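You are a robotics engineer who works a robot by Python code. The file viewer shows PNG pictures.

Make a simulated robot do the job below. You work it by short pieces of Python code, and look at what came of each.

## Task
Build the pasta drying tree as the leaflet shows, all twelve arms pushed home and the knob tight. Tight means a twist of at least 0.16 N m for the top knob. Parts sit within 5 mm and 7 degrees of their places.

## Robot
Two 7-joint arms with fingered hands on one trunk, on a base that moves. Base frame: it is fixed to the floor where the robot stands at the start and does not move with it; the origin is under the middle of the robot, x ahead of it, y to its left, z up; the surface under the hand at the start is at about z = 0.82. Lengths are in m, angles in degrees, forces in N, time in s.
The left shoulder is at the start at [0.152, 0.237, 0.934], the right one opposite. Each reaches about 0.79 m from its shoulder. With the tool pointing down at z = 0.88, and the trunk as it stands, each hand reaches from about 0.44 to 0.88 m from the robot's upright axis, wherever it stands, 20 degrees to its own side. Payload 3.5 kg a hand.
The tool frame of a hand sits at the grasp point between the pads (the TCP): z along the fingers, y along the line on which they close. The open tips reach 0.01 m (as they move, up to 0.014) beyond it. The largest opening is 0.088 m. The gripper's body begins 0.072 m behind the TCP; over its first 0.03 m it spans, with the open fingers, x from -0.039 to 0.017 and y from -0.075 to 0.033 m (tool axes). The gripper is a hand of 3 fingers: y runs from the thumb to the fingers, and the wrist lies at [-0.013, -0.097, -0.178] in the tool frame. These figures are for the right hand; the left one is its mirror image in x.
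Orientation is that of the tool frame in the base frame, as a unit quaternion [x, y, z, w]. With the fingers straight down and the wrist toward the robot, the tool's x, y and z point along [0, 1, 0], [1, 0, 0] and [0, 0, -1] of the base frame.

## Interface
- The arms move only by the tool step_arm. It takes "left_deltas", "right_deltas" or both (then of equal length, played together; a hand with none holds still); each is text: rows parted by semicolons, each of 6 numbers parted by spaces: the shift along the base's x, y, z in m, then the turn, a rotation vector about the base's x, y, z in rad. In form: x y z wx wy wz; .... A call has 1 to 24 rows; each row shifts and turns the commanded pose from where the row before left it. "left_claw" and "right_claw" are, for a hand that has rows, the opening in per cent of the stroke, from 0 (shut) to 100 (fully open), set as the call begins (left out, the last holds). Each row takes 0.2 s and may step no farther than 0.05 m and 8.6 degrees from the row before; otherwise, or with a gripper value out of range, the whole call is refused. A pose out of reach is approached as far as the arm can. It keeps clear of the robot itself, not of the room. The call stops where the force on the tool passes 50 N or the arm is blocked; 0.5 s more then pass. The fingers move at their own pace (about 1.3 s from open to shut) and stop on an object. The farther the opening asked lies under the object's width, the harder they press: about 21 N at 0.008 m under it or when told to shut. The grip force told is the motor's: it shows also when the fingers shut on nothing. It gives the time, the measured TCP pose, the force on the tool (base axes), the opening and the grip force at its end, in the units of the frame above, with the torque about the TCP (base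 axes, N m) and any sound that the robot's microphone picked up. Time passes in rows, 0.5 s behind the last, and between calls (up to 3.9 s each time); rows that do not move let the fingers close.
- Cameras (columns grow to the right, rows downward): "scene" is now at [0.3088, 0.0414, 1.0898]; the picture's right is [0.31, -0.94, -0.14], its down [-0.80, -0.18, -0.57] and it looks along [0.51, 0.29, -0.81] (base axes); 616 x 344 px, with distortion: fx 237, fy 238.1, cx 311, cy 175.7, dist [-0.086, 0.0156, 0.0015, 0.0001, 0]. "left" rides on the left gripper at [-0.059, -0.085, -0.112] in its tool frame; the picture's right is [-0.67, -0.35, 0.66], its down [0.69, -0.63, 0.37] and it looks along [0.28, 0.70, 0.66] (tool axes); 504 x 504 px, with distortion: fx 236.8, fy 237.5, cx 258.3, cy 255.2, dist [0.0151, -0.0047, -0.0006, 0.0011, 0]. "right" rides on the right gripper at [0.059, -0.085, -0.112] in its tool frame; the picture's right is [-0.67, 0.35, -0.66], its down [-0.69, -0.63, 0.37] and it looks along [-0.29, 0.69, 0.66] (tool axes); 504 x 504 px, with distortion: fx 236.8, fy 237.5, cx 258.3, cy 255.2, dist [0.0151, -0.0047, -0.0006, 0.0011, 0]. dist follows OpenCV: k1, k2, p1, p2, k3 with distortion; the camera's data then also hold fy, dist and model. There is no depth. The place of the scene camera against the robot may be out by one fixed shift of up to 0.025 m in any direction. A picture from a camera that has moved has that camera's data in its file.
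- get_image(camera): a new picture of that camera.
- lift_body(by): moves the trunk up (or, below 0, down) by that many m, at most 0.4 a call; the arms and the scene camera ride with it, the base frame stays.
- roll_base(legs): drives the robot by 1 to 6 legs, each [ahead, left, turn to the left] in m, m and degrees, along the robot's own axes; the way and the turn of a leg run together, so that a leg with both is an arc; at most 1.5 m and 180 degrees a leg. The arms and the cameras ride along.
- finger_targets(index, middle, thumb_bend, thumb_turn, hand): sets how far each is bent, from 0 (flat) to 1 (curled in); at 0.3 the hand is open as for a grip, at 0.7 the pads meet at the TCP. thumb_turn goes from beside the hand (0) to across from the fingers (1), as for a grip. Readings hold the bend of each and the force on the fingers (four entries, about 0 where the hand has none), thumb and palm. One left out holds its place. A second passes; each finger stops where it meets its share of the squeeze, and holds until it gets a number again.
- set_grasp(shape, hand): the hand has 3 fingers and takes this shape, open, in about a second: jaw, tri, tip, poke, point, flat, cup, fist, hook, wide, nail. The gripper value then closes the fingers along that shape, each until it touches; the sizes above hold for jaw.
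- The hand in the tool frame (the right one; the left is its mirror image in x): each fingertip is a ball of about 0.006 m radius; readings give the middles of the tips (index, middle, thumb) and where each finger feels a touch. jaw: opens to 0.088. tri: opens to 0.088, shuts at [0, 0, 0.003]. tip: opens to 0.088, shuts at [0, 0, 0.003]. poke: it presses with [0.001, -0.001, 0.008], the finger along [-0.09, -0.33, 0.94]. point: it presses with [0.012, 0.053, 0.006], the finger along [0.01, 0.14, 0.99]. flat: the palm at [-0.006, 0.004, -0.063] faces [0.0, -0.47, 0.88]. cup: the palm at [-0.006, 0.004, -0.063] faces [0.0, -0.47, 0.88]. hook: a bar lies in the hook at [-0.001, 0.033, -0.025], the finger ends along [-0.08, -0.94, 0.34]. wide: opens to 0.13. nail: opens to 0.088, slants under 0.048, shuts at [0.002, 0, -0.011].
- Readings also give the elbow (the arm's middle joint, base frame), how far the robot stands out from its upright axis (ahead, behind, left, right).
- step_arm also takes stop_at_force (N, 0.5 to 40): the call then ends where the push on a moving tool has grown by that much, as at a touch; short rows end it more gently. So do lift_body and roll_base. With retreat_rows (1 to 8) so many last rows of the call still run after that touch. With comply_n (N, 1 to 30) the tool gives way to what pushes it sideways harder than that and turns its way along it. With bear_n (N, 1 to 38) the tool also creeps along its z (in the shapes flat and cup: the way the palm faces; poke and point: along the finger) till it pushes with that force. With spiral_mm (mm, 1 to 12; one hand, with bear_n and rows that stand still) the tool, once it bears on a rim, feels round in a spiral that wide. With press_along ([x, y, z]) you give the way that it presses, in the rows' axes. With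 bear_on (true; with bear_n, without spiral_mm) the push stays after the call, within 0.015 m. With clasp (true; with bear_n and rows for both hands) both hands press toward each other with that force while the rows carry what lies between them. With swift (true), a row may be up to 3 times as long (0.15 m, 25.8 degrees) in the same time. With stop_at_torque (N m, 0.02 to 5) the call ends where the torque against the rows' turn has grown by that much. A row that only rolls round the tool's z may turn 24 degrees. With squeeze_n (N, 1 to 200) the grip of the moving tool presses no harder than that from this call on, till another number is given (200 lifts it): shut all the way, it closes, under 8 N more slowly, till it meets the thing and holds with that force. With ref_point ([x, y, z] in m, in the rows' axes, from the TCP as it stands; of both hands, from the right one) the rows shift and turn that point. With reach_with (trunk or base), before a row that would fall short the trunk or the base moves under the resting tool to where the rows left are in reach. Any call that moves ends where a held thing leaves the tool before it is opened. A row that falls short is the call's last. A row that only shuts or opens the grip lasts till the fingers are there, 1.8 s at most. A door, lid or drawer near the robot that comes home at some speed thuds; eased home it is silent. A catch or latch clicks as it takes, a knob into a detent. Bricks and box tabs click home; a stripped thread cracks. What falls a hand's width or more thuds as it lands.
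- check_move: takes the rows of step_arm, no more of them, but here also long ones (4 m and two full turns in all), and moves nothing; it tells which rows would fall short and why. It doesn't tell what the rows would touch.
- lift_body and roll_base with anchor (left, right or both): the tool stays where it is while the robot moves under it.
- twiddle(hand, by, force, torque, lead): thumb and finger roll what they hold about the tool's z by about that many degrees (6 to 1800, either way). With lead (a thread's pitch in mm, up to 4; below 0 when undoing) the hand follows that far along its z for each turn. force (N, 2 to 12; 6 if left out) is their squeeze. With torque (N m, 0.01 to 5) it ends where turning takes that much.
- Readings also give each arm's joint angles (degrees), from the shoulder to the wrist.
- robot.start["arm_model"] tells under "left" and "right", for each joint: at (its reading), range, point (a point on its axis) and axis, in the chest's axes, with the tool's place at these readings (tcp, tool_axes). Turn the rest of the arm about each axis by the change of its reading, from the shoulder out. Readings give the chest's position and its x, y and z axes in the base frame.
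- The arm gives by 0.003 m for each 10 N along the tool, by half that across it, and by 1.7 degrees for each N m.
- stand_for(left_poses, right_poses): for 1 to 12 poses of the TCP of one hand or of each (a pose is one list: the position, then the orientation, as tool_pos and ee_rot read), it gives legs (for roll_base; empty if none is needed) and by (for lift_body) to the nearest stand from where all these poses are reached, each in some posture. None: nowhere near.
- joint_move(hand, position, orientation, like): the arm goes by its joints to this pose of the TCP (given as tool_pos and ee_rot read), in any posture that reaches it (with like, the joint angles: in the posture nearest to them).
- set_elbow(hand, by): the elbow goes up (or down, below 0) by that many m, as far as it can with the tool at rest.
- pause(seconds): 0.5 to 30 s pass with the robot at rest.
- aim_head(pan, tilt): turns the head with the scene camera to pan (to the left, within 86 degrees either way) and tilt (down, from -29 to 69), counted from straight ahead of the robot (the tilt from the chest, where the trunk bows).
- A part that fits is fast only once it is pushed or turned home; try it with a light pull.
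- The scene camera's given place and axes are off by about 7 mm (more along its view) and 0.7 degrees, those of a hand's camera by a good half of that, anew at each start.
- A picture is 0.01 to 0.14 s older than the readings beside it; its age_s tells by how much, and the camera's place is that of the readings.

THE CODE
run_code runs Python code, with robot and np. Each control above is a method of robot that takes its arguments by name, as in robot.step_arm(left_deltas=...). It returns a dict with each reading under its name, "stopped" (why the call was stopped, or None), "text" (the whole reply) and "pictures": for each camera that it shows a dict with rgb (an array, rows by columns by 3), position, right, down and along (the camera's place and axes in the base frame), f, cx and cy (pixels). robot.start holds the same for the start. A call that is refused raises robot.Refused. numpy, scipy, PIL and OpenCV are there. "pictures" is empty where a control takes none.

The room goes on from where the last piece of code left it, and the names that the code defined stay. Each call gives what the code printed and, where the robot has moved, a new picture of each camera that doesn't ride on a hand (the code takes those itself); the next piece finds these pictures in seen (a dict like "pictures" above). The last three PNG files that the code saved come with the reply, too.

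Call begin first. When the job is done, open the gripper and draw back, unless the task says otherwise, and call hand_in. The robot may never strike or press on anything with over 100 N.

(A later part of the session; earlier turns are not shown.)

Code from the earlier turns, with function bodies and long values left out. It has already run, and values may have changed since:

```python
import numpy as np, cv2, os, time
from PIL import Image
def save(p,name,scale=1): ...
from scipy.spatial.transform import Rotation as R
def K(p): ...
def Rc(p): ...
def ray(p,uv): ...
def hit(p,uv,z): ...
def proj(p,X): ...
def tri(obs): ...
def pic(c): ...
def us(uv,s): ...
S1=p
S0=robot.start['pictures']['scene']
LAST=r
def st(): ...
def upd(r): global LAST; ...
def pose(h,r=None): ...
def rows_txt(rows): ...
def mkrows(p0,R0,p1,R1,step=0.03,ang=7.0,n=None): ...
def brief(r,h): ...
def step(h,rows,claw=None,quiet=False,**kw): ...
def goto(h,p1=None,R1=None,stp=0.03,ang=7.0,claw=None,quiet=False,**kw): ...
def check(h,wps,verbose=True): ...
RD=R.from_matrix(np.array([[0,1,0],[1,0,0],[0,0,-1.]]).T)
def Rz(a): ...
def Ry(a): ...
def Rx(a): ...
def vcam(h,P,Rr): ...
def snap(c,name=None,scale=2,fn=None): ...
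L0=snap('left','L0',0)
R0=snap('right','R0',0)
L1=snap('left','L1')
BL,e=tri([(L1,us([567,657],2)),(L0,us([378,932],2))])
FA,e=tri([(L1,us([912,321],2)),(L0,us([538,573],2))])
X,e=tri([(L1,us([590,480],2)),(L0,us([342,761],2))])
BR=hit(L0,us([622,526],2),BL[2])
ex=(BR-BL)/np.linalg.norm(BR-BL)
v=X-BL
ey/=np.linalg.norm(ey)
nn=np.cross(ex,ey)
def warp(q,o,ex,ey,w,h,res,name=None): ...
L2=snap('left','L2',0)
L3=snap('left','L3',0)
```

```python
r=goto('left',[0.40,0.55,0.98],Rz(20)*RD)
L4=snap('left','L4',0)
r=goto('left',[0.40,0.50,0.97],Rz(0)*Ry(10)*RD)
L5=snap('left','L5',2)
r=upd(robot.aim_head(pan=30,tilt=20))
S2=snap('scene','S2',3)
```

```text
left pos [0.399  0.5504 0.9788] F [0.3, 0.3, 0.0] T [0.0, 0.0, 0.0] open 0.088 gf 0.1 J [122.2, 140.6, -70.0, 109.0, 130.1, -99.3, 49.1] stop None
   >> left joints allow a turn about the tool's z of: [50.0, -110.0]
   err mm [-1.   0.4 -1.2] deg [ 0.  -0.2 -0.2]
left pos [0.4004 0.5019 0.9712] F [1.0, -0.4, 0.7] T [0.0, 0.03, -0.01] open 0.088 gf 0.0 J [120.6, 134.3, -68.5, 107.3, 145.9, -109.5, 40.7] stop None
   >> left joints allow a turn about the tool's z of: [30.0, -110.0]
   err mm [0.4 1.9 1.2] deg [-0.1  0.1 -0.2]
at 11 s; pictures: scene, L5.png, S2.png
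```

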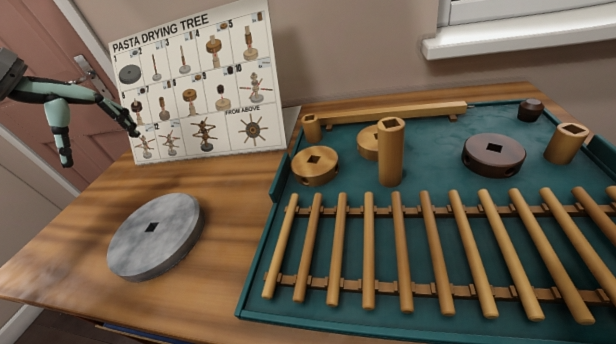

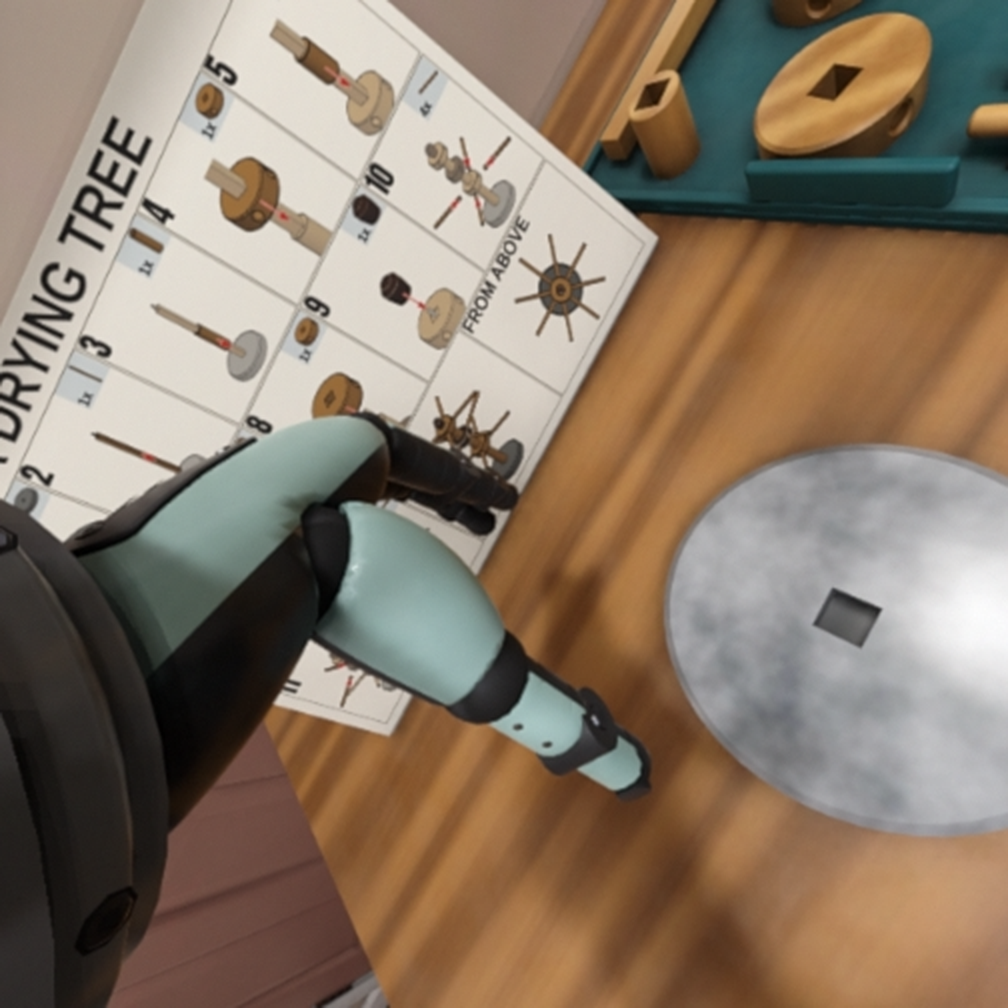

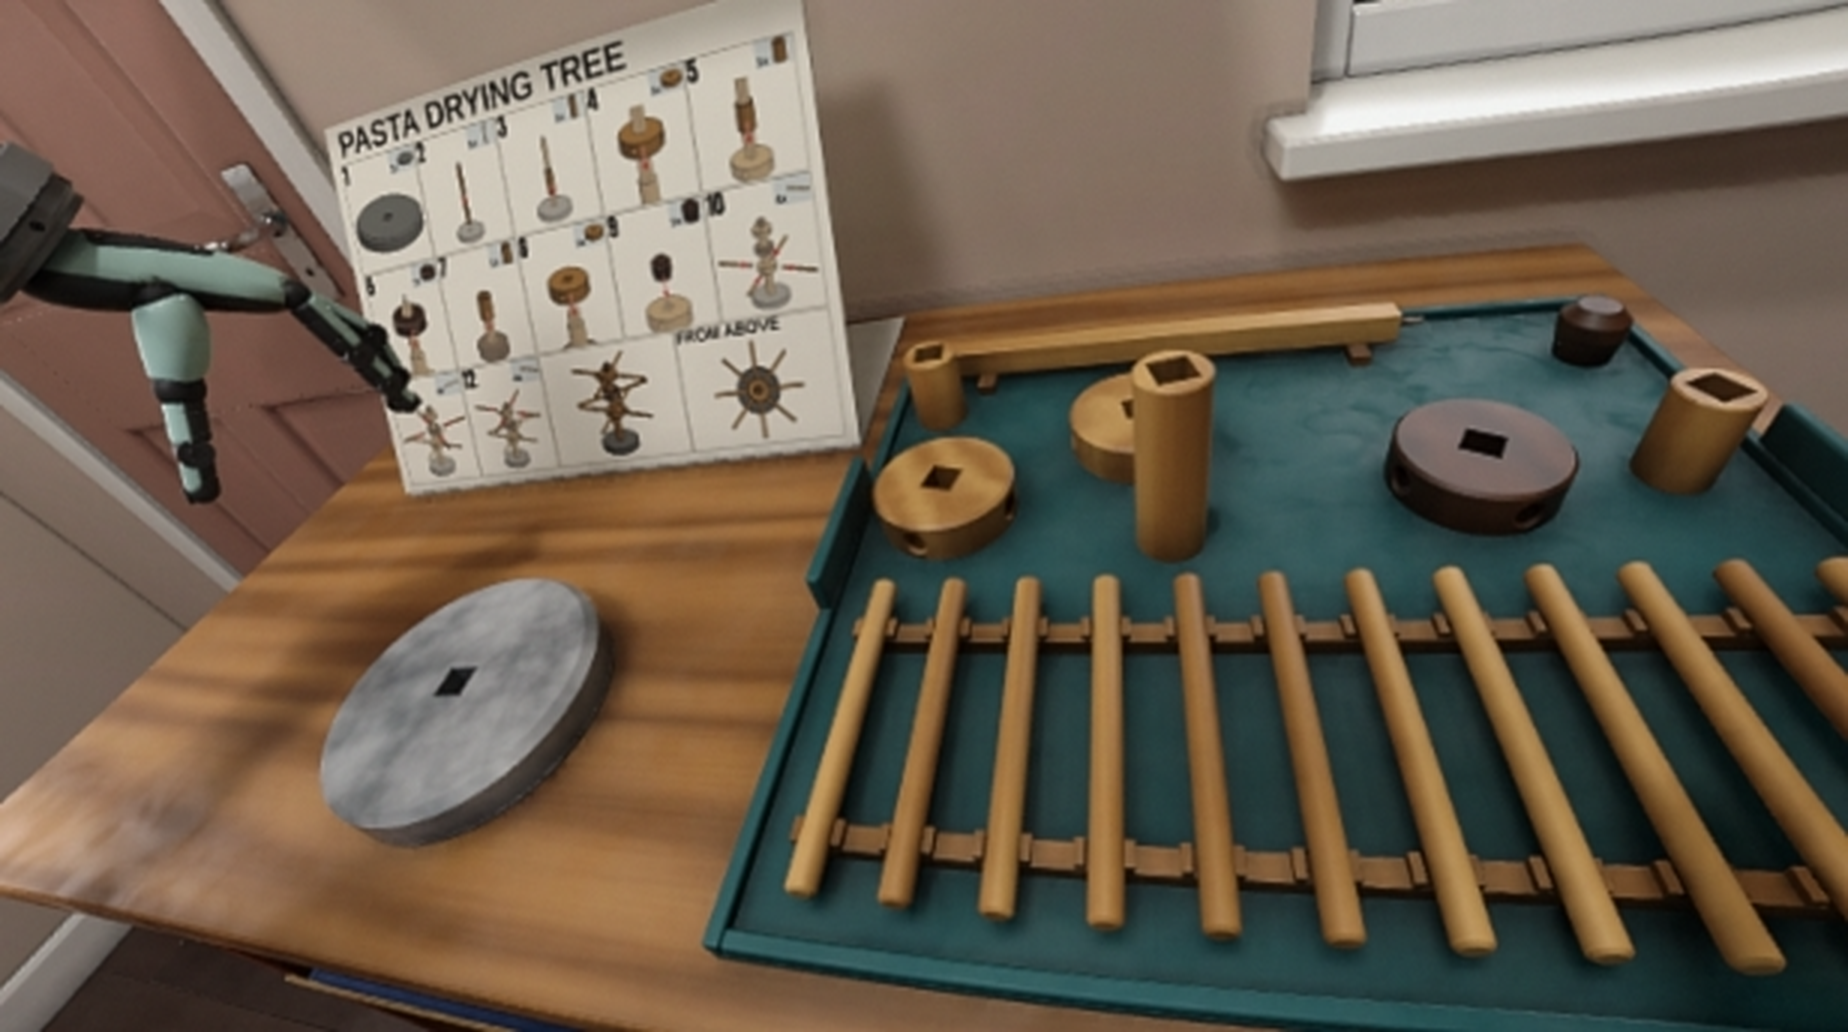

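```python
r=upd(robot.lift_body(by=0.2)); print(r['text'])
ims=[]
for pan,tilt in [(80,45),(0,69),(-70,45),(25,-10)]:
    r=upd(robot.aim_head(pan=pan,tilt=tilt))
    q=snap('scene','Sa_%d_%d'%(pan,tilt),0); ims.append(q['rgb'])
Image.fromarray(np.vstack([np.hstack(ims[:2]),np.hstack(ims[2:])])).save('look.png')
r=upd(robot.aim_head(pan=25,tilt=35))
```

```text
clock: 13.8
left_tool_pos: [0.4021, 0.5018, 1.1702]
left_ee_rot: [0.705, 0.703, -0.062, -0.062]
left_wrist_force: [0.5, -0.4, 0.3]
left_wrist_torque: [-0.06, 0.0, 0.02]
left_opening: 0.088
left_grasp_force: 0.2
left_shape: jaw
left_bend: [0.3, 0.3, 0.3, 0.97]
left_finger forces: [0.0, 0.0, 0.0, 0.1, 0.0, 0.0]
left_fingertips: [[-0.0051, 0.0485, 0.0021], [0.0087, 0.0504, 0.0027], [-0.0004, -0.0494, 0.0014]]
left_joint angles: [61.6, 117.9, -43.8, 97.8, 137.9, -86.9, 30.8]
left_elbow: [0.0531, 0.5108, 1.3016]
right_tool_pos: [0.4058, -0.0298, 1.312]
right_ee_rot: [0.706, 0.708, -0.001, -0.001]
right_wrist_force: [-0.1, 0.2, 0.5]
right_wrist_torque: [0.0, -0.01, 0.03]
right_opening: 0.0875
right_grasp_force: 0.1
right_shape: jaw
right_bend: [0.3, 0.3, 0.3, 0.97]
right_finger forces: [0.0, 0.0, 0.0, 0.0, 0.0, 0.0]
right_fingertips: [[0.0041, 0.0491, 0.0021], [-0.009, 0.0502, 0.0029], [-0.0007, -0.0499, 0.0004]]
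right_joint angles: [146.1, 54.1, -86.2, 100.1, -107.3, 106.0, -137.0]
right_elbow: [0.2301, -0.3185, 1.4367]
trunk travel left (down, up): [-0.25, 0.205]
robot x, y, heading: [-0.0007, -0.0005, -0.3]
stands out: [0.471, 0.23, 0.59, 0.374]
chest position: [0.0072, 0.0014, 1.1729]
chest axes: [[0.9934, -0.0002, -0.1148], [0.0, 1.0, -0.0016], [0.1148, 0.0016, 0.9934]]
head pan, tilt: [30.1, 20.0]
at 23 s; pictures: scene, look.png
```

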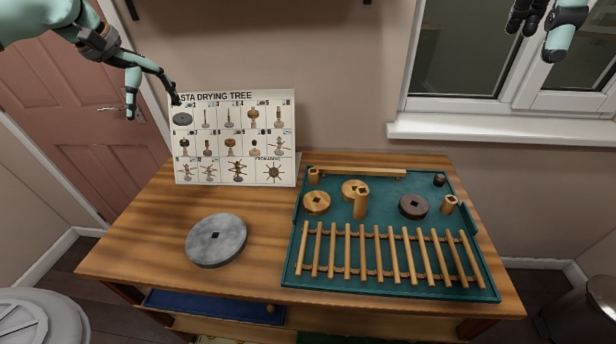

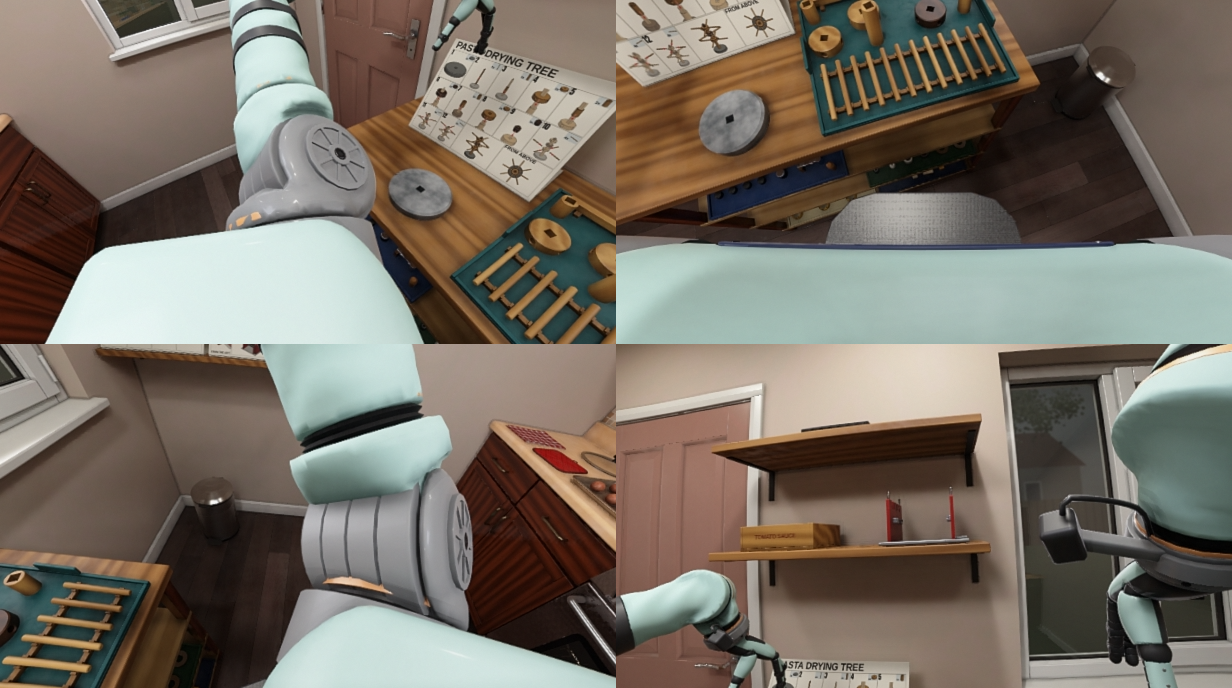

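```python
print(hit(R0,us([[75,920],[40,885],[0,868]],2),0.25))
S3=snap('scene','S3',0)
print(S3['position'])
print(hit(S3,[[75,272],[527,316],[447,155]],0.82))
r=goto('right',[0.40,-0.15,1.15],Rz(0)*Ry(35)*RD)
q=snap('right','R1',1)
```

```text
[[ 0.2139 -0.1261  0.25  ]
 [ 0.2276 -0.0636  0.25  ]
 [ 0.2257 -0.0135  0.25  ]]
[0.154  0.0506 1.3679]
[[ 0.1228  0.769   0.82  ]
 [ 0.4765 -0.2809  0.82  ]
 [ 1.0241 -0.1007  0.82  ]]
right pos [ 0.4005 -0.1512  1.1528] F [-0.7, 0.1, 0.5] T [-0.01, -0.04, -0.03] open 0.0875 gf 0.0 J [123.4, 68.1, -92.2, 107.0, -94.3, 105.1, -152.2] stop None
   >> right joints allow a turn about the tool's z of: [110.0, -20.0]
   err mm [ 0.5 -1.2  2.8] deg [ 0.  -0.1  0.1]
at 25 s; pictures: scene, R1.png
```

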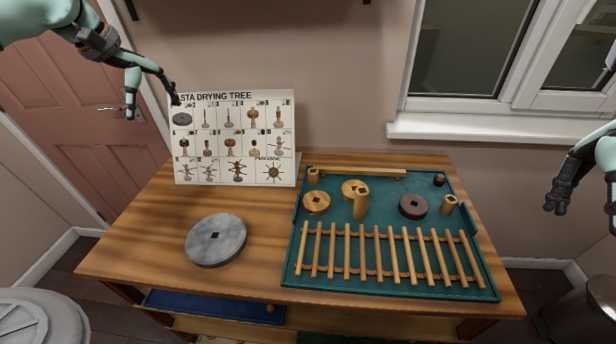

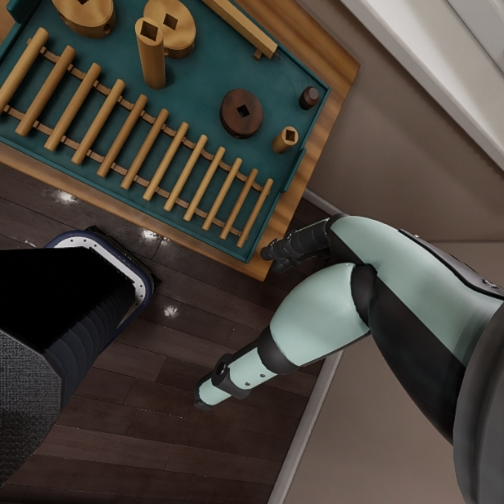

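```python
r=goto('right',[0.40,-0.22,1.15],RD,quiet=True)
r=goto('left',[0.36,0.42,1.17],RD,quiet=True)
r=upd(robot.roll_base(legs=[[0,0,19.0],[0,0.15,0]])); print(r['text'])
r=upd(robot.aim_head(pan=10,tilt=35))
```

```text
clock: 31.5
left_tool_pos: [0.1505, 0.6579, 1.1672]
left_ee_rot: [0.578, 0.816, -0.002, 0.0]
left_wrist_force: [-1.1, 0.6, -0.7]
left_wrist_torque: [-0.02, -0.01, 0.03]
left_opening: 0.088
left_grasp_force: 0.2
left_shape: jaw
left_bend: [0.3, 0.3, 0.3, 0.97]
left_finger forces: [0.0, 0.0, 0.0, 0.1, 0.0, 0.0]
left_fingertips: [[-0.0051, 0.0485, 0.0021], [0.0087, 0.0504, 0.0027], [-0.0004, -0.0494, 0.0014]]
left_joint angles: [65.8, 135.0, -48.8, 124.4, 131.8, -62.7, 35.1]
left_elbow: [-0.2295, 0.5845, 1.3335]
right_tool_pos: [0.3994, 0.0637, 1.1498]
right_ee_rot: [0.579, 0.816, -0.003, 0.0]
right_wrist_force: [0.1, -0.1, 0.6]
right_wrist_torque: [-0.01, 0.03, 0.01]
right_opening: 0.0879
right_grasp_force: 0.0
right_shape: jaw
right_bend: [0.3, 0.3, 0.3, 0.97]
right_finger forces: [0.0, 0.0, 0.0, 0.1, 0.0, 0.0]
right_fingertips: [[0.0041, 0.0491, 0.0021], [-0.009, 0.0502, 0.0029], [-0.0007, -0.0499, 0.0004]]
right_joint angles: [123.2, 93.5, -89.3, 136.8, -119.0, 88.2, -134.2]
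right_elbow: [0.2629, -0.2658, 1.3239]
trunk travel left (down, up): [-0.25, 0.205]
robot x, y, heading: [-0.0456, 0.1397, 19.3]
stands out: [0.462, 0.265, 0.557, 0.553]
chest position: [-0.0452, 0.1448, 1.1732]
chest axes: [[0.9379, 0.3278, -0.1136], [-0.3302, 0.9439, -0.0024], [0.1064, 0.0398, 0.9935]]
head pan, tilt: [24.9, 35.0]
at 33 s; pictures: scene
```

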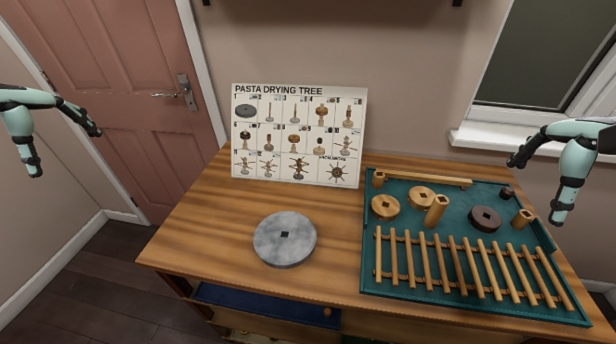

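```python
from scipy.optimize import least_squares
AM=robot.start['arm_model']
def chest(r=None):
    r=r or LAST
    M=np.array(r['chest axes'],float).T; u,s,vt=np.linalg.svd(M)
    return np.array(r['chest position'],float),u@vt
def rotm(a,t):
    Kx=np.array([[0,-a[2],a[1]],[a[2],0,-a[0]],[-a[1],a[0],0]])
    return np.eye(3)+np.sin(t)*Kx+(1-np.cos(t))*Kx@Kx
for h in AM:
    m=AM[h]; m['ax']=np.array(m['axis'],float); m['ax']/=np.linalg.norm(m['ax'],axis=1,keepdims=True); m['pt']=np.array(m['point'],float)
    M=np.array(m['tool_axes'],float).T; u,s,vt=np.linalg.svd(M); m['M']=u@vt; m['rg']=np.array(m['range'],float)
def fk(h,q,ch=None,jac=False):
    m=AM[h]; cp,cR=ch or chest()
    Rr=cR.copy(); t=cp.copy(); pts=[]; axs=[]
    for i in range(7):
        pts.append(Rr@m['pt'][i]+t); axs.append(Rr@m['ax'][i])
        Ri=rotm(m['ax'][i],np.radians(q[i]-m['at'][i])); ti=m['pt'][i]-Ri@m['pt'][i]
        t=Rr@ti+t; Rr=Rr@Ri
    P=Rr@np.array(m['tcp'])+t; Ro=Rr@m['M']; pts=np.array(pts); axs=np.array(axs)
    if jac: return P,Ro,pts,np.vstack([np.cross(axs,P-pts).T,axs.T])
    return P,Ro,pts
def ik(h,P,Rt,q0,ch=None,margin=3,it=60):
    m=AM[h]; lo=m['rg'][:,0]+margin; hi=m['rg'][:,1]-margin
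    q=np.clip(np.array(q0,float),lo,hi); Rm=Rt.as_matrix(); ch=ch or chest()
    for k in range(it):
        p,Ro,pts,J=fk(h,q,ch,True)
        e=np.r_[P-p,0.3*cv2.Rodrigues(Rm@Ro.T)[0].ravel()]
        if np.linalg.norm(e)<2e-4: break
        J[3:]*=0.3
        free=np.ones(7,bool)
        for _ in range(3):
            Jf=J*free
            dq=Jf.T@np.linalg.solve(Jf@Jf.T+4e-4*np.eye(6),e)
            b=((q<=lo+1e-6)&(dq<0))|((q>=hi-1e-6)&(dq>0))
            if not b.any(): break
            free&=~b
        dq=np.degrees(dq); s=np.abs(dq).max()
        if s>20: dq*=20/s
        q=np.clip(q+dq,lo,hi)
    return q,np.linalg.norm(e)
rng=np.random.default_rng(0)
def iks(h,P,Rt,ch=None,n=30):
    m=AM[h]; out=[]
    for i in range(n):
        q0=LAST[h+'_joint angles'] if i==0 else rng.uniform(m['rg'][:,0],m['rg'][:,1])
        q,e=ik(h,np.array(P),Rt,q0,ch)
        if e<1e-3: out.append((np.min(np.r_[q-m['rg'][:,0],m['rg'][:,1]-q]),q))
    out.sort(key=lambda a:-a[0]); return out
for h in ['left','right']:
    P,Ro,pts=fk(h,LAST[h+'_joint angles']); print(P-pose(h)[0],np.degrees((R.from_matrix(Ro)*pose(h)[1].inv()).as_rotvec())); print(pts,LAST[h+'_elbow'])
    print((pts-P)@Ro)
TH=18.7
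def T2B(u,v,z): return Rz(TH).apply([u,v,z])
def B2T(X): return Rz(-TH).apply(X)
print(B2T([0.36,0.44,0.85]),B2T([-0.0456,0.1397,0]))
```

```text
[-0.0041 -0.0036  0.001 ] [ 0.088  -0.2239  0.0292]
[[-0.0672  0.3162  1.1688]
 [-0.0702  0.3829  1.178 ]
 [-0.1255  0.4391  1.2221]
 [-0.232   0.5853  1.3342]
 [-0.1425  0.6163  1.3498]
 [ 0.0511  0.6326  1.3471]
 [ 0.0824  0.6436  1.3033]] [-0.2295, 0.5845, 1.3335]
[[-0.246  -0.3138  0.0008]
 [-0.1821 -0.2945 -0.0085]
 [-0.1109 -0.328  -0.0528]
 [ 0.0622 -0.3796 -0.1652]
 [ 0.0617 -0.285  -0.1807]
 [ 0.0127 -0.0969 -0.1778]
 [ 0.0127 -0.0638 -0.1339]]
[-0.0035 -0.0012 -0.0002] [ 0.1566 -0.084   0.0429]
[[ 0.0471 -0.0104  1.1687]
 [ 0.085  -0.0589  1.1961]
 [ 0.1322 -0.1276  1.231 ]
 [ 0.2618 -0.2692  1.3227]
 [ 0.2938 -0.1795  1.3344]
 [ 0.3095  0.0141  1.3272]
 [ 0.3408  0.025   1.2833]] [0.2621, -0.2679, 1.3231]
[[ 0.0511 -0.3525 -0.019 ]
 [-0.0072 -0.3328 -0.0464]
 [-0.0877 -0.3111 -0.0813]
 [-0.2642 -0.2357 -0.173 ]
 [-0.1902 -0.1759 -0.1848]
 [-0.0126 -0.0969 -0.1778]
 [-0.0127 -0.0638 -0.1339]]
[0.4821 0.3014 0.85  ] [0.0016 0.1469 0.    ]
at 33 s; pictures: none, as the robot has not moved
```

```python
RT=Rz(TH)
polyL=np.array([(0,490),(70,535),(230,440),(360,408),(400,425),(520,485),(520,510),(490,540),(440,515),(500,620),(605,690),(655,760),(650,805),(615,805),(540,775),(440,710),(320,645),(170,830),(165,900),(110,1008),(0,1008)])/2
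MASK={}
for h in ['left','right']:
    pl=polyL.copy()
    if h=='right': pl[:,0]=520-pl[:,0]; pl[pl[:,0]>515,0]=520
    m=np.zeros((504,504),np.uint8); cv2.fillPoly(m,[pl.astype(np.int32)],1); MASK[h]=cv2.dilate(m,np.ones((15,15),np.uint8))
def vis(q,X,h=None):
    X=np.array(X).reshape(-1,3); Xc=(X-q['position'])@Rc(q)
    ok=(Xc[:,2]>0.02)&(np.hypot(Xc[:,0],Xc[:,1])<1.75*Xc[:,2])
    uv=proj(q,X).reshape(-1,2); W,H=(504,504) if q['f']<236.9 else (616,344)
    ok&=(uv[:,0]>4)&(uv[:,0]<W-5)&(uv[:,1]>4)&(uv[:,1]<H-5)
    if h in MASK:
        ii=np.clip(np.nan_to_num(uv),0,503).astype(int); ok&=MASK[h][ii[:,1],ii[:,0]]==0
    return ok
G=np.array([BL+a*ex+b*ey for a in np.linspace(0.02,0.4,8) for b in np.linspace(0.02,0.27,6)])
def track(h,q,P0,R0,P1,R1,n=8,margin=3):
    rv=(R1*R0.inv()).as_rotvec(); worst=0
    for s in np.linspace(0,1,n+1)[1:]:
        q,e=ik(h,P0+(P1-P0)*s,R.from_rotvec(rv*s)*R0,q,margin=margin,it=25); worst=max(worst,e)
        if e>2e-3: break
    return q,worst
CAND={}
for h,sg in [('left',1),('right',-1)]:
    out=[]; P0,R0_=pose(h)
    for i in range(700):
        P=T2B(rng.uniform(0.42,0.58),rng.uniform(0.3,0.62) if h=='left' else rng.uniform(0.0,0.32),rng.uniform(0.96,1.12))
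        e=(rng.uniform(-40,40) if h=='left' else rng.uniform(-10,70),rng.uniform(-50,10),rng.uniform(-50,70)*-sg)
        Rr=RT*Rz(e[0])*Ry(e[1])*RD*Ry(0); Rr=Rr*R.from_rotvec(np.radians(e[2])*np.array([0,0.69,0.72]))
        if min((P+Rr.apply(x)-BL)@nn for x in [[0,0.06,0.01],[0,-0.06,0.01]])<0.09: continue
        vc=vcam(h,P,Rr); n=vis(vc,G,h).sum()
        if n<36: continue
        q,w=track(h,LAST[h+'_joint angles'],P0,R0_,P,Rr,margin=8)
        if w>1e-3: continue
        pts=fk(h,q)[2]
        if pts[3:,2].min()<1.0: continue
        out.append((P,Rr,n,e,q))
    CAND[h]=out; print(h,len(out))
SEL={}
for h in CAND:
    c=CAND[h]; sel=[0]
    for k in range(6):
        d=[min((c[i][1]*c[j][1].inv()).magnitude()+2*np.linalg.norm(c[i][0]-c[j][0]) for j in sel) for i in range(len(c))]
        sel.append(int(np.argmax(d)))
    sel.sort(key=lambda i:c[i][3][2]); SEL[h]=[c[i] for i in sel]
    for s in SEL[h]: print(h,B2T(s[0]),s[2],np.round(s[3]),s[4].round(), B2T(fk(h,s[4])[2][5]))
```

```text
left 176
right 127
left [0.465  0.5495 1.0066] 41 [ -6. -39. -56.] [  67.  108. -102.  119.   97.   41.   31.] [0.2801 0.6211 1.0497]
left [0.5359 0.3744 1.0945] 40 [ 15.  -4. -54.] [  66.   70.  -41.  119.   87. -105.  158.] [0.3968 0.3904 1.2414]
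left [0.468  0.4353 0.9645] 39 [-30. -10. -28.] [ 52.  94. -61. 117.  90. -28.  45.] [0.3709 0.5327 1.1138]
left [0.5051 0.5602 1.1195] 38 [-12. -40.   3.] [ 105.  115. -111.  119.   -5.   -9.  108.] [0.3231 0.6089 1.195 ]
left [0.5708 0.3111 0.9722] 36 [ 20. -24.  32.] [  68.   40.  -63.  104.   53. -122.   99.] [0.4257 0.2384 1.0942]
left [0.4505 0.5761 1.0503] 37 [-1.  4. 40.] [ 58. 104. -49. 117.  98. -67.  18.] [0.3624 0.554  1.2318]
left [0.5751 0.6026 1.0048] 44 [-35. -37.  44.] [  22.   76.  -15.   83.  151.  -35. -105.] [0.4082 0.6878 1.0828]
right [0.5365 0.3021 1.0431] 38 [ 18. -30. -50.] [ 129.    6. -114.   85. -156.   73. -126.] [0.3599 0.2778 1.1397]
right [0.5648 0.0204 0.9846] 36 [ 45. -20. -33.] [  93.   68.  -99.  109. -155.   21. -149.] [ 0.4433 -0.0753  1.1159]
right [0.4458 0.065  1.0554] 40 [53.  7. 17.] [ 105.   66.  -88.  114.  -97.   59. -161.] [ 0.4199 -0.0141  1.2404]
right [0.5756 0.2322 1.0875] 37 [ 12. -23.  18.] [ 113.   32.  -95.   94. -156.   71.  -85.] [0.4233 0.1711 1.2067]
right [0.4278 0.2771 1.0192] 36 [-8.  6. 43.] [ 111.   19.  -86.  100. -141.  100.  -54.] [0.3275 0.2457 1.1928]
right [0.5774 0.0701 0.9901] 43 [ 48. -35.  65.] [  82.   61.  -96.   91. -110.  -18.  -87.] [ 0.4912 -0.1064  1.0408]
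right [0.516  0.2203 1.0249] 38 [64.  1. 66.] [  93.   39.  -79.   83.  -91.   53. -135.] [0.5094 0.0853 1.1762]
at 33 s; pictures: none, as the robot has not moved
```

```python
CAL=[]
def hold(h,n=2,**kw): return step(h,[np.zeros(6)]*n,quiet=True,**kw)
def visit(h,lst):
    for i,s in enumerate(lst):
        r=goto(h,s[0],s[1],quiet=True)
        p1=pose(h)[0]
        r=hold(h,2)
        P,Rr=pose(h)
        print(h,i,np.round((p1-s[0])*1000,1),np.round((P-s[0])*1000,1),np.round(np.degrees((Rr*s[1].inv()).magnitude()),1),r['stopped'],r[h+'_joint angles'])
        if r['stopped']: return
        CAL.append(snap(h,None,0))
visit('left',SEL['left'][:-1])
r=goto('left',T2B(0.40,0.62,1.1),RT*RD)
visit('right',SEL['right'])
r=goto('right',T2B(0.45,-0.05,1.1),RT*RD)
Image.fromarray(np.vstack([np.hstack([cv2.resize(q['rgb'],(252,252)) for q in CAL[:6]]),np.hstack([cv2.resize(q['rgb'],(252,252)) for q in CAL[7:13]])])).save('cal.png')
```

```text
left 0 [-2.9 -1.4 -0.4] [-0.3 -0.4 -0.4] 0.1 None [68.2, 108.6, -103.7, 119.8, 97.1, 41.5, 29.8]
left 1 [-81.1  90.1 -56.5] [-80.6  90.3 -56.5] 26.0 None [93.1, 106.0, -110.9, 130.9, 164.6, 37.0, -21.3]
left 2 [ 0.8  1.4 -3. ] [ 0.6  1.5 -2.7] 0.1 None [121.1, 87.7, -145.0, 117.1, 162.9, 1.9, -33.7]
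left 3 [   4.3 -115.8 -143.5] [   4.6 -116.  -143.6] 37.3 None [124.4, 90.7, -147.3, 118.0, 160.7, 3.3, -35.5]
left 4 [-134.7   98.6    3.2] [-132.3   96.8    2.3] 53.2 None [124.0, 89.8, -147.0, 118.0, 160.3, 4.6, -35.7]
left 5 [  64.3 -112.7  -75.3] [  64.3 -112.7  -75.1] 51.4 None [124.1, 90.0, -147.0, 117.8, 160.3, 4.2, -35.6]
left pos [0.3061 0.5793 0.9761] F [-0.7, 0.5, 0.7] T [-0.02, 0.0, 0.0] open 0.088 gf 0.2 J [124.1, 90.2, -147.1, 117.7, 160.2, 3.8, -35.6] stop None
   >> left hand out of reach, approached as far as the arm can: row 1 (row 1: joint 3, 5 at its end (1 is at the shoulder); short by 0.025 m and 3.0 degrees) | left joints allow a turn about the tool's z of: [110.0, 0.0]
   err mm [ 126.  -136.2 -123.9] deg [-16.7 -13.9 -11.9]
right 0 [-0.9 -1.4  0.4] [-1.  -1.1  0.3] 0.3 None [127.6, 7.7, -111.8, 87.6, -158.8, 75.7, -127.6]
right 1 [-82.4 189.1  42. ] [-80.7 188.7  41.2] 20.1 None [138.1, 12.7, -132.6, 101.8, -164.5, 54.6, -93.6]
right 2 [-2.3 -2.3 -0.7] [-1.4 -2.  -2.4] 0.3 None [131.8, 62.0, -123.1, 116.1, -73.4, 33.8, -162.0]
right 3 [-1.1 -0.1  2.3] [-1.5  2.   2.1] 0.4 None [130.6, 27.7, -116.4, 95.5, -144.9, 55.2, -63.8]
right 4 [-0.8 -2.   0.9] [-0.8 -1.9  1.2] 0.3 None [126.9, 18.7, -101.7, 101.8, -121.2, 78.6, -39.0]
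right 5 [ 0.5 -1.1 -3.7] [-1.9  0.9 -3. ] 0.5 None [73.0, 61.1, -83.8, 92.4, -133.8, -11.2, -72.2]
right 6 [ 3.8 -1.5  2.4] [ 4.  -0.3  2.5] 0.2 None [133.3, 22.5, -144.8, 83.8, -128.2, -31.6, -12.2]
right pos [0.4266 0.2845 1.0509] F [-0.1, -0.5, 0.4] T [-0.01, 0.04, 0.02] open 0.088 gf 0.0 J [144.1, 34.7, -146.7, 103.0, -162.6, -15.7, 3.6] stop None
   >> right hand out of reach, approached as far as the arm can: row 4 (row 4: joint 3, 5 at its end (1 is at the shoulder); short by 0.019 m and 3.0 degrees) | right joints allow a turn about the tool's z of: [0.0, -150.0]
   err mm [-15.7 187.6 -49.1] deg [18.1 23.1  8.7]
at 68 s; pictures: scene, cal.png
```

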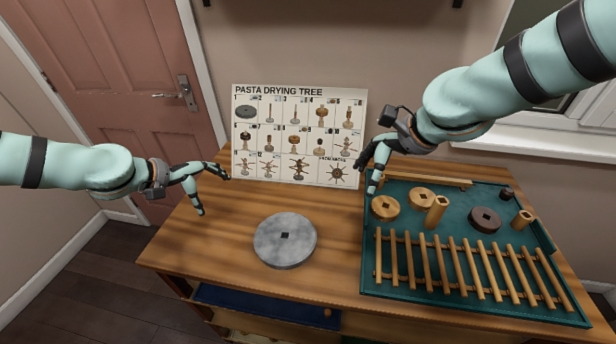

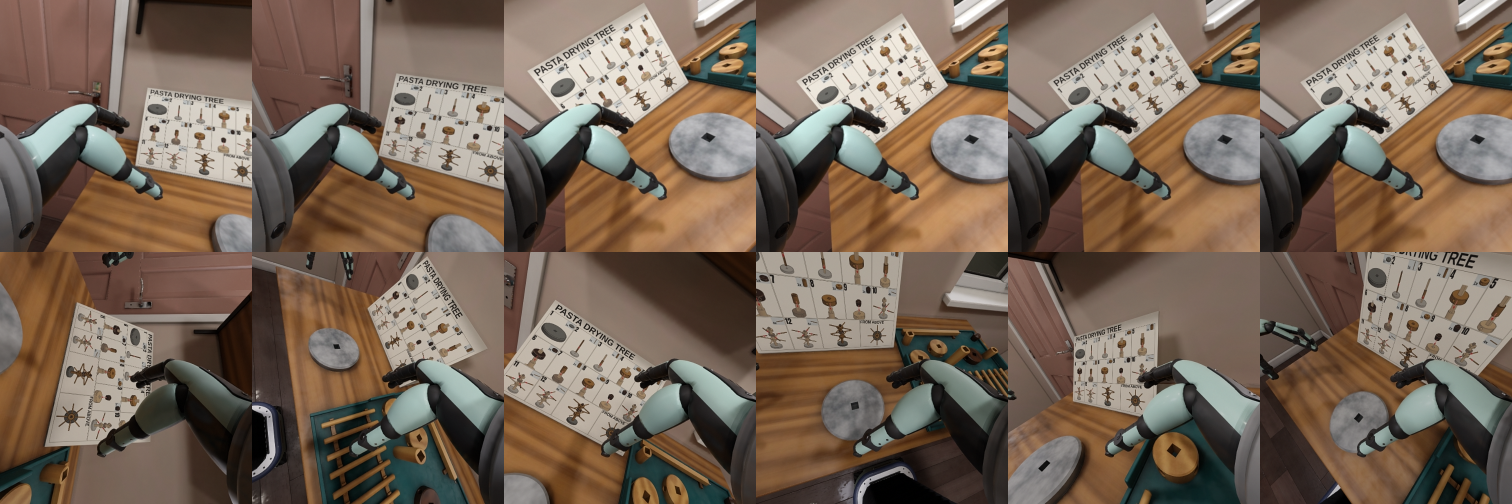

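```python
def short(r): return 'out of reach' in r['text']
def goto(h,p1=None,R1=None,stp=0.03,ang=7.0,claw=None,quiet=False,**kw):
    p0,R0=pose(h)
    if p1 is None: p1=p0
    if R1 is None: R1=R0
    rows=mkrows(p0,R0,p1,R1,stp,ang)
    for i in range(0,len(rows),24):
        r=step(h,rows[i:i+24],claw,quiet=True,**kw)
        r['bad']=bool(r['stopped']) or short(r)
        if r['bad']: break
    if not quiet or r['bad']:
        brief(r,h)
        p,Rr=pose(h); print('   T',B2T(p),'err mm',np.round((p-p1)*1000,1),'deg',np.round(np.degrees((Rr*R1.inv()).as_rotvec()),1))
    return r
def jpath(h,q1,n=6):
    q0=np.array(LAST[h+'_joint angles'])
    for s in np.linspace(0,1,n):
        P,Ro,pts=fk(h,q0+(q1-q0)*s); print('  tcp',B2T(P).round(3),'wrist',B2T(pts[5]).round(3),'elb',B2T(pts[3]).round(3))
PL=T2B(0.40,0.58,1.08); PR=T2B(0.45,0.0,1.12)
qL,e=ik('left',PL,RT*RD,[58,104,-49,117,98,-67,18],margin=10); print(qL,e); jpath('left',qL)
qR,e=ik('right',PR,RT*Rz(30)*RD,[105,66,-88,114,-97,59,-140],margin=10); print(qR,e); jpath('right',qR)
```

```text
[ 54.4863 122.943  -52.2806 122.8804 109.7741 -48.6406  40.0917] 8.708063494473978e-05
  tcp [0.472 0.45  0.977] wrist [0.363 0.541 1.122] elb [0.168 0.641 1.308]
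  tcp [0.458 0.426 0.996] wrist [0.36  0.545 1.127] elb [0.146 0.659 1.281]
  tcp [0.443 0.437 1.014] wrist [0.351 0.562 1.145] elb [0.115 0.671 1.268]
  tcp [0.427 0.474 1.03 ] wrist [0.336 0.583 1.175] elb [0.081 0.675 1.27 ]
  tcp [0.411 0.525 1.048] wrist [0.318 0.596 1.214] elb [0.05  0.67  1.287]
  tcp [0.4  0.58 1.08] wrist [0.303 0.593 1.258] elb [0.029 0.656 1.315]
[ 115.2866   80.6662  -91.0485  124.2681 -108.1087   63.1589 -153.0574] 1.1983761676815717e-05
  tcp [0.491 0.133 1.053] wrist [0.453 0.032 1.225] elb [ 0.273 -0.084  1.417]
  tcp [0.501 0.158 1.077] wrist [0.438 0.031 1.221] elb [ 0.283 -0.133  1.4  ]
  tcp [0.515 0.147 1.1  ] wrist [0.424 0.021 1.231] elb [ 0.284 -0.181  1.38 ]
  tcp [0.516 0.108 1.114] wrist [0.41  0.002 1.25 ] elb [ 0.274 -0.226  1.359]
  tcp [0.495 0.056 1.118] wrist [ 0.394 -0.026  1.274] elb [ 0.255 -0.269  1.339]
  tcp [0.45 0.   1.12] wrist [ 0.372 -0.059  1.298] elb [ 0.226 -0.305  1.321]
at 68 s; pictures: none, as the robot has not moved
```

```python
def jmove(h,P,Rr,like=None,quiet=False):
    kw=dict(hand=h,position=[float(x) for x in P],orientation=[float(x) for x in Rr.as_quat()])
    if like is not None: kw['like']=[float(x) for x in like]
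    r=upd(robot.joint_move(**kw))
    if not quiet:
        brief(r,h); p,Rm=pose(h); print('   err mm',np.round((p-P)*1000,1),'deg',np.round(np.degrees((Rm*Rr.inv()).as_rotvec()),1))
    return r
r=jmove('left',PL,RT*RD,qL); r=jmove('right',PR,RT*Rz(30)*RD,qR)
CAL=[CAL[i] for i in range(len(CAL)) if i not in (3,5)]
for s in [SEL['left'][5],SEL['left'][4],SEL['left'][1]]:
    r=check('left',[(s[0],s[1])],False)
    if 'every row is in reach' not in r['text']: print(r['text']); continue
    r=goto('left',s[0],s[1],quiet=True); hold('left'); CAL.append(snap('left',None,0)); print(LAST['left_joint angles'])
    r=goto('left',PL,RT*RD,quiet=True); hold('left'); CAL.append(snap('left',None,0)); print(LAST['left_joint angles'])
    if r['bad']: break
CAL.append(snap('right',None,0))
for pan,tilt in [(10,35),(40,35),(-15,30),(15,55),(15,12),(45,50)]:
    upd(robot.aim_head(pan=pan,tilt=tilt)); upd(robot.pause(seconds=0.5)); CAL.append(snap('scene',None,0))
upd(robot.aim_head(pan=5,tilt=40))
print(len(CAL))
```

```text
left pos [0.1928 0.6771 1.0802] F [-0.8, -0.5, 0.0] T [-0.01, -0.03, -0.01] open 0.088 gf 0.0 J [55.6, 123.9, -52.9, 123.7, 110.1, -48.8, 40.2] stop None
   err mm [-0.1 -0.5  0.2] deg [-0.1  0.1  0.1]
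right pos [0.4261 0.1438 1.1194] F [-0.5, 0.5, -0.4] T [-0.01, 0.0, 0.02] open 0.088 gf 0.2 J [113.8, 81.0, -88.6, 124.7, -108.7, 64.8, -153.3] stop None
   err mm [-0.1 -0.5 -0.6] deg [-0.2  0.2 -0. ]
[55.5, 105.4, -47.8, 118.5, 98.0, -66.1, 17.9]
[53.4, 124.5, -51.4, 123.4, 110.7, -47.5, 39.2]
[70.2, 41.4, -66.0, 105.4, 54.2, -122.0, 101.7]
[49.4, 125.3, -48.5, 123.9, 110.6, -45.8, 39.2]
[69.1, 72.6, -46.1, 120.1, 85.8, -100.2, 158.2]
[48.1, 126.5, -47.4, 124.1, 111.6, -44.5, 38.2]
24
at 107 s; pictures: scene
```

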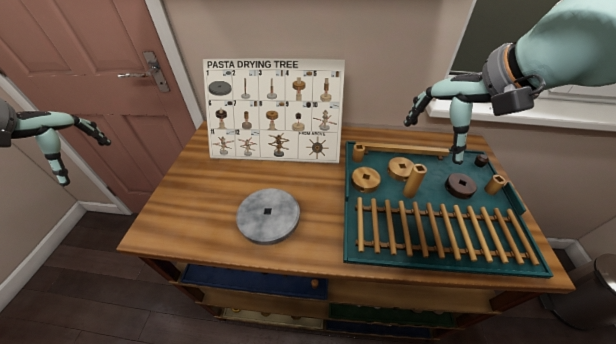

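```python
RES=0.0006; LW,LH=0.43,0.31
def warpm(q,o,ex,ey,w,h,res):
    im=warp(q,o,ex,ey,w,h,res)
    xs=np.arange(0,w,res); ys=np.arange(h,0,-res)
    Gd=o+xs[None,::4,None]*ex+ys[::4,None,None]*ey
    m=vis(q,Gd.reshape(-1,3),q.get('cam')).reshape(Gd.shape[:2]).astype(np.uint8)
    m=cv2.resize(m,(im.shape[1],im.shape[0]),interpolation=cv2.INTER_NEAREST)
    g=cv2.cvtColor(im,cv2.COLOR_RGB2GRAY).astype('f4')
    return g,m
S0['cam']='scene'; S1['cam']='scene'
for q in CAL: q['ep']=1; q['heading']=19.3
OLD=[L0,L1,L2,L3,L4,L5,S1,S2,S3]
for q in OLD: q['ep']=0; q['heading']=-0.3
ALL=CAL+OLD
W=[warpm(q,BL,ex,ey,LW,LH,RES) for q in ALL]
print([(i,q['cam'][0],round(float(w[1].mean()),2)) for i,(q,w) in enumerate(zip(ALL,W))])
tiles=[cv2.resize(w[0]*(0.4+0.6*w[1]),(240,172)) for w in W]
while len(tiles)%6: tiles.append(tiles[0]*0)
Image.fromarray(np.vstack([np.hstack(tiles[i:i+6]) for i in range(0,len(tiles),6)]).clip(0,255).astype('u1')).save('t.png')
```

```text
[(0, 'l', 0.86), (1, 'l', 0.82), (2, 'l', 0.83), (3, 'l', 0.81), (4, 'r', 0.77), (5, 'r', 0.73), (6, 'r', 0.84), (7, 'r', 0.76), (8, 'r', 0.69), (9, 'r', 0.91), (10, 'r', 0.72), (11, 'l', 0.76), (12, 'l', 0.73), (13, 'l', 0.66), (14, 'l', 0.72), (15, 'l', 0.81), (16, 'l', 0.74), (17, 'r', 1.0), (18, 's', 1.0), (19, 's', 1.0), (20, 's', 1.0), (21, 's', 0.74), (22, 's', 1.0), (23, 's', 1.0), (24, 'l', 0.35), (25, 'l', 0.83), (26, 'l', 0.39), (27, 'l', 0.5), (28, 'l', 0.67), (29, 'l', 0.56), (30, 's', 1.0), (31, 's', 1.0), (32, 's', 1.0)]
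at 107 s; pictures: t.png
```

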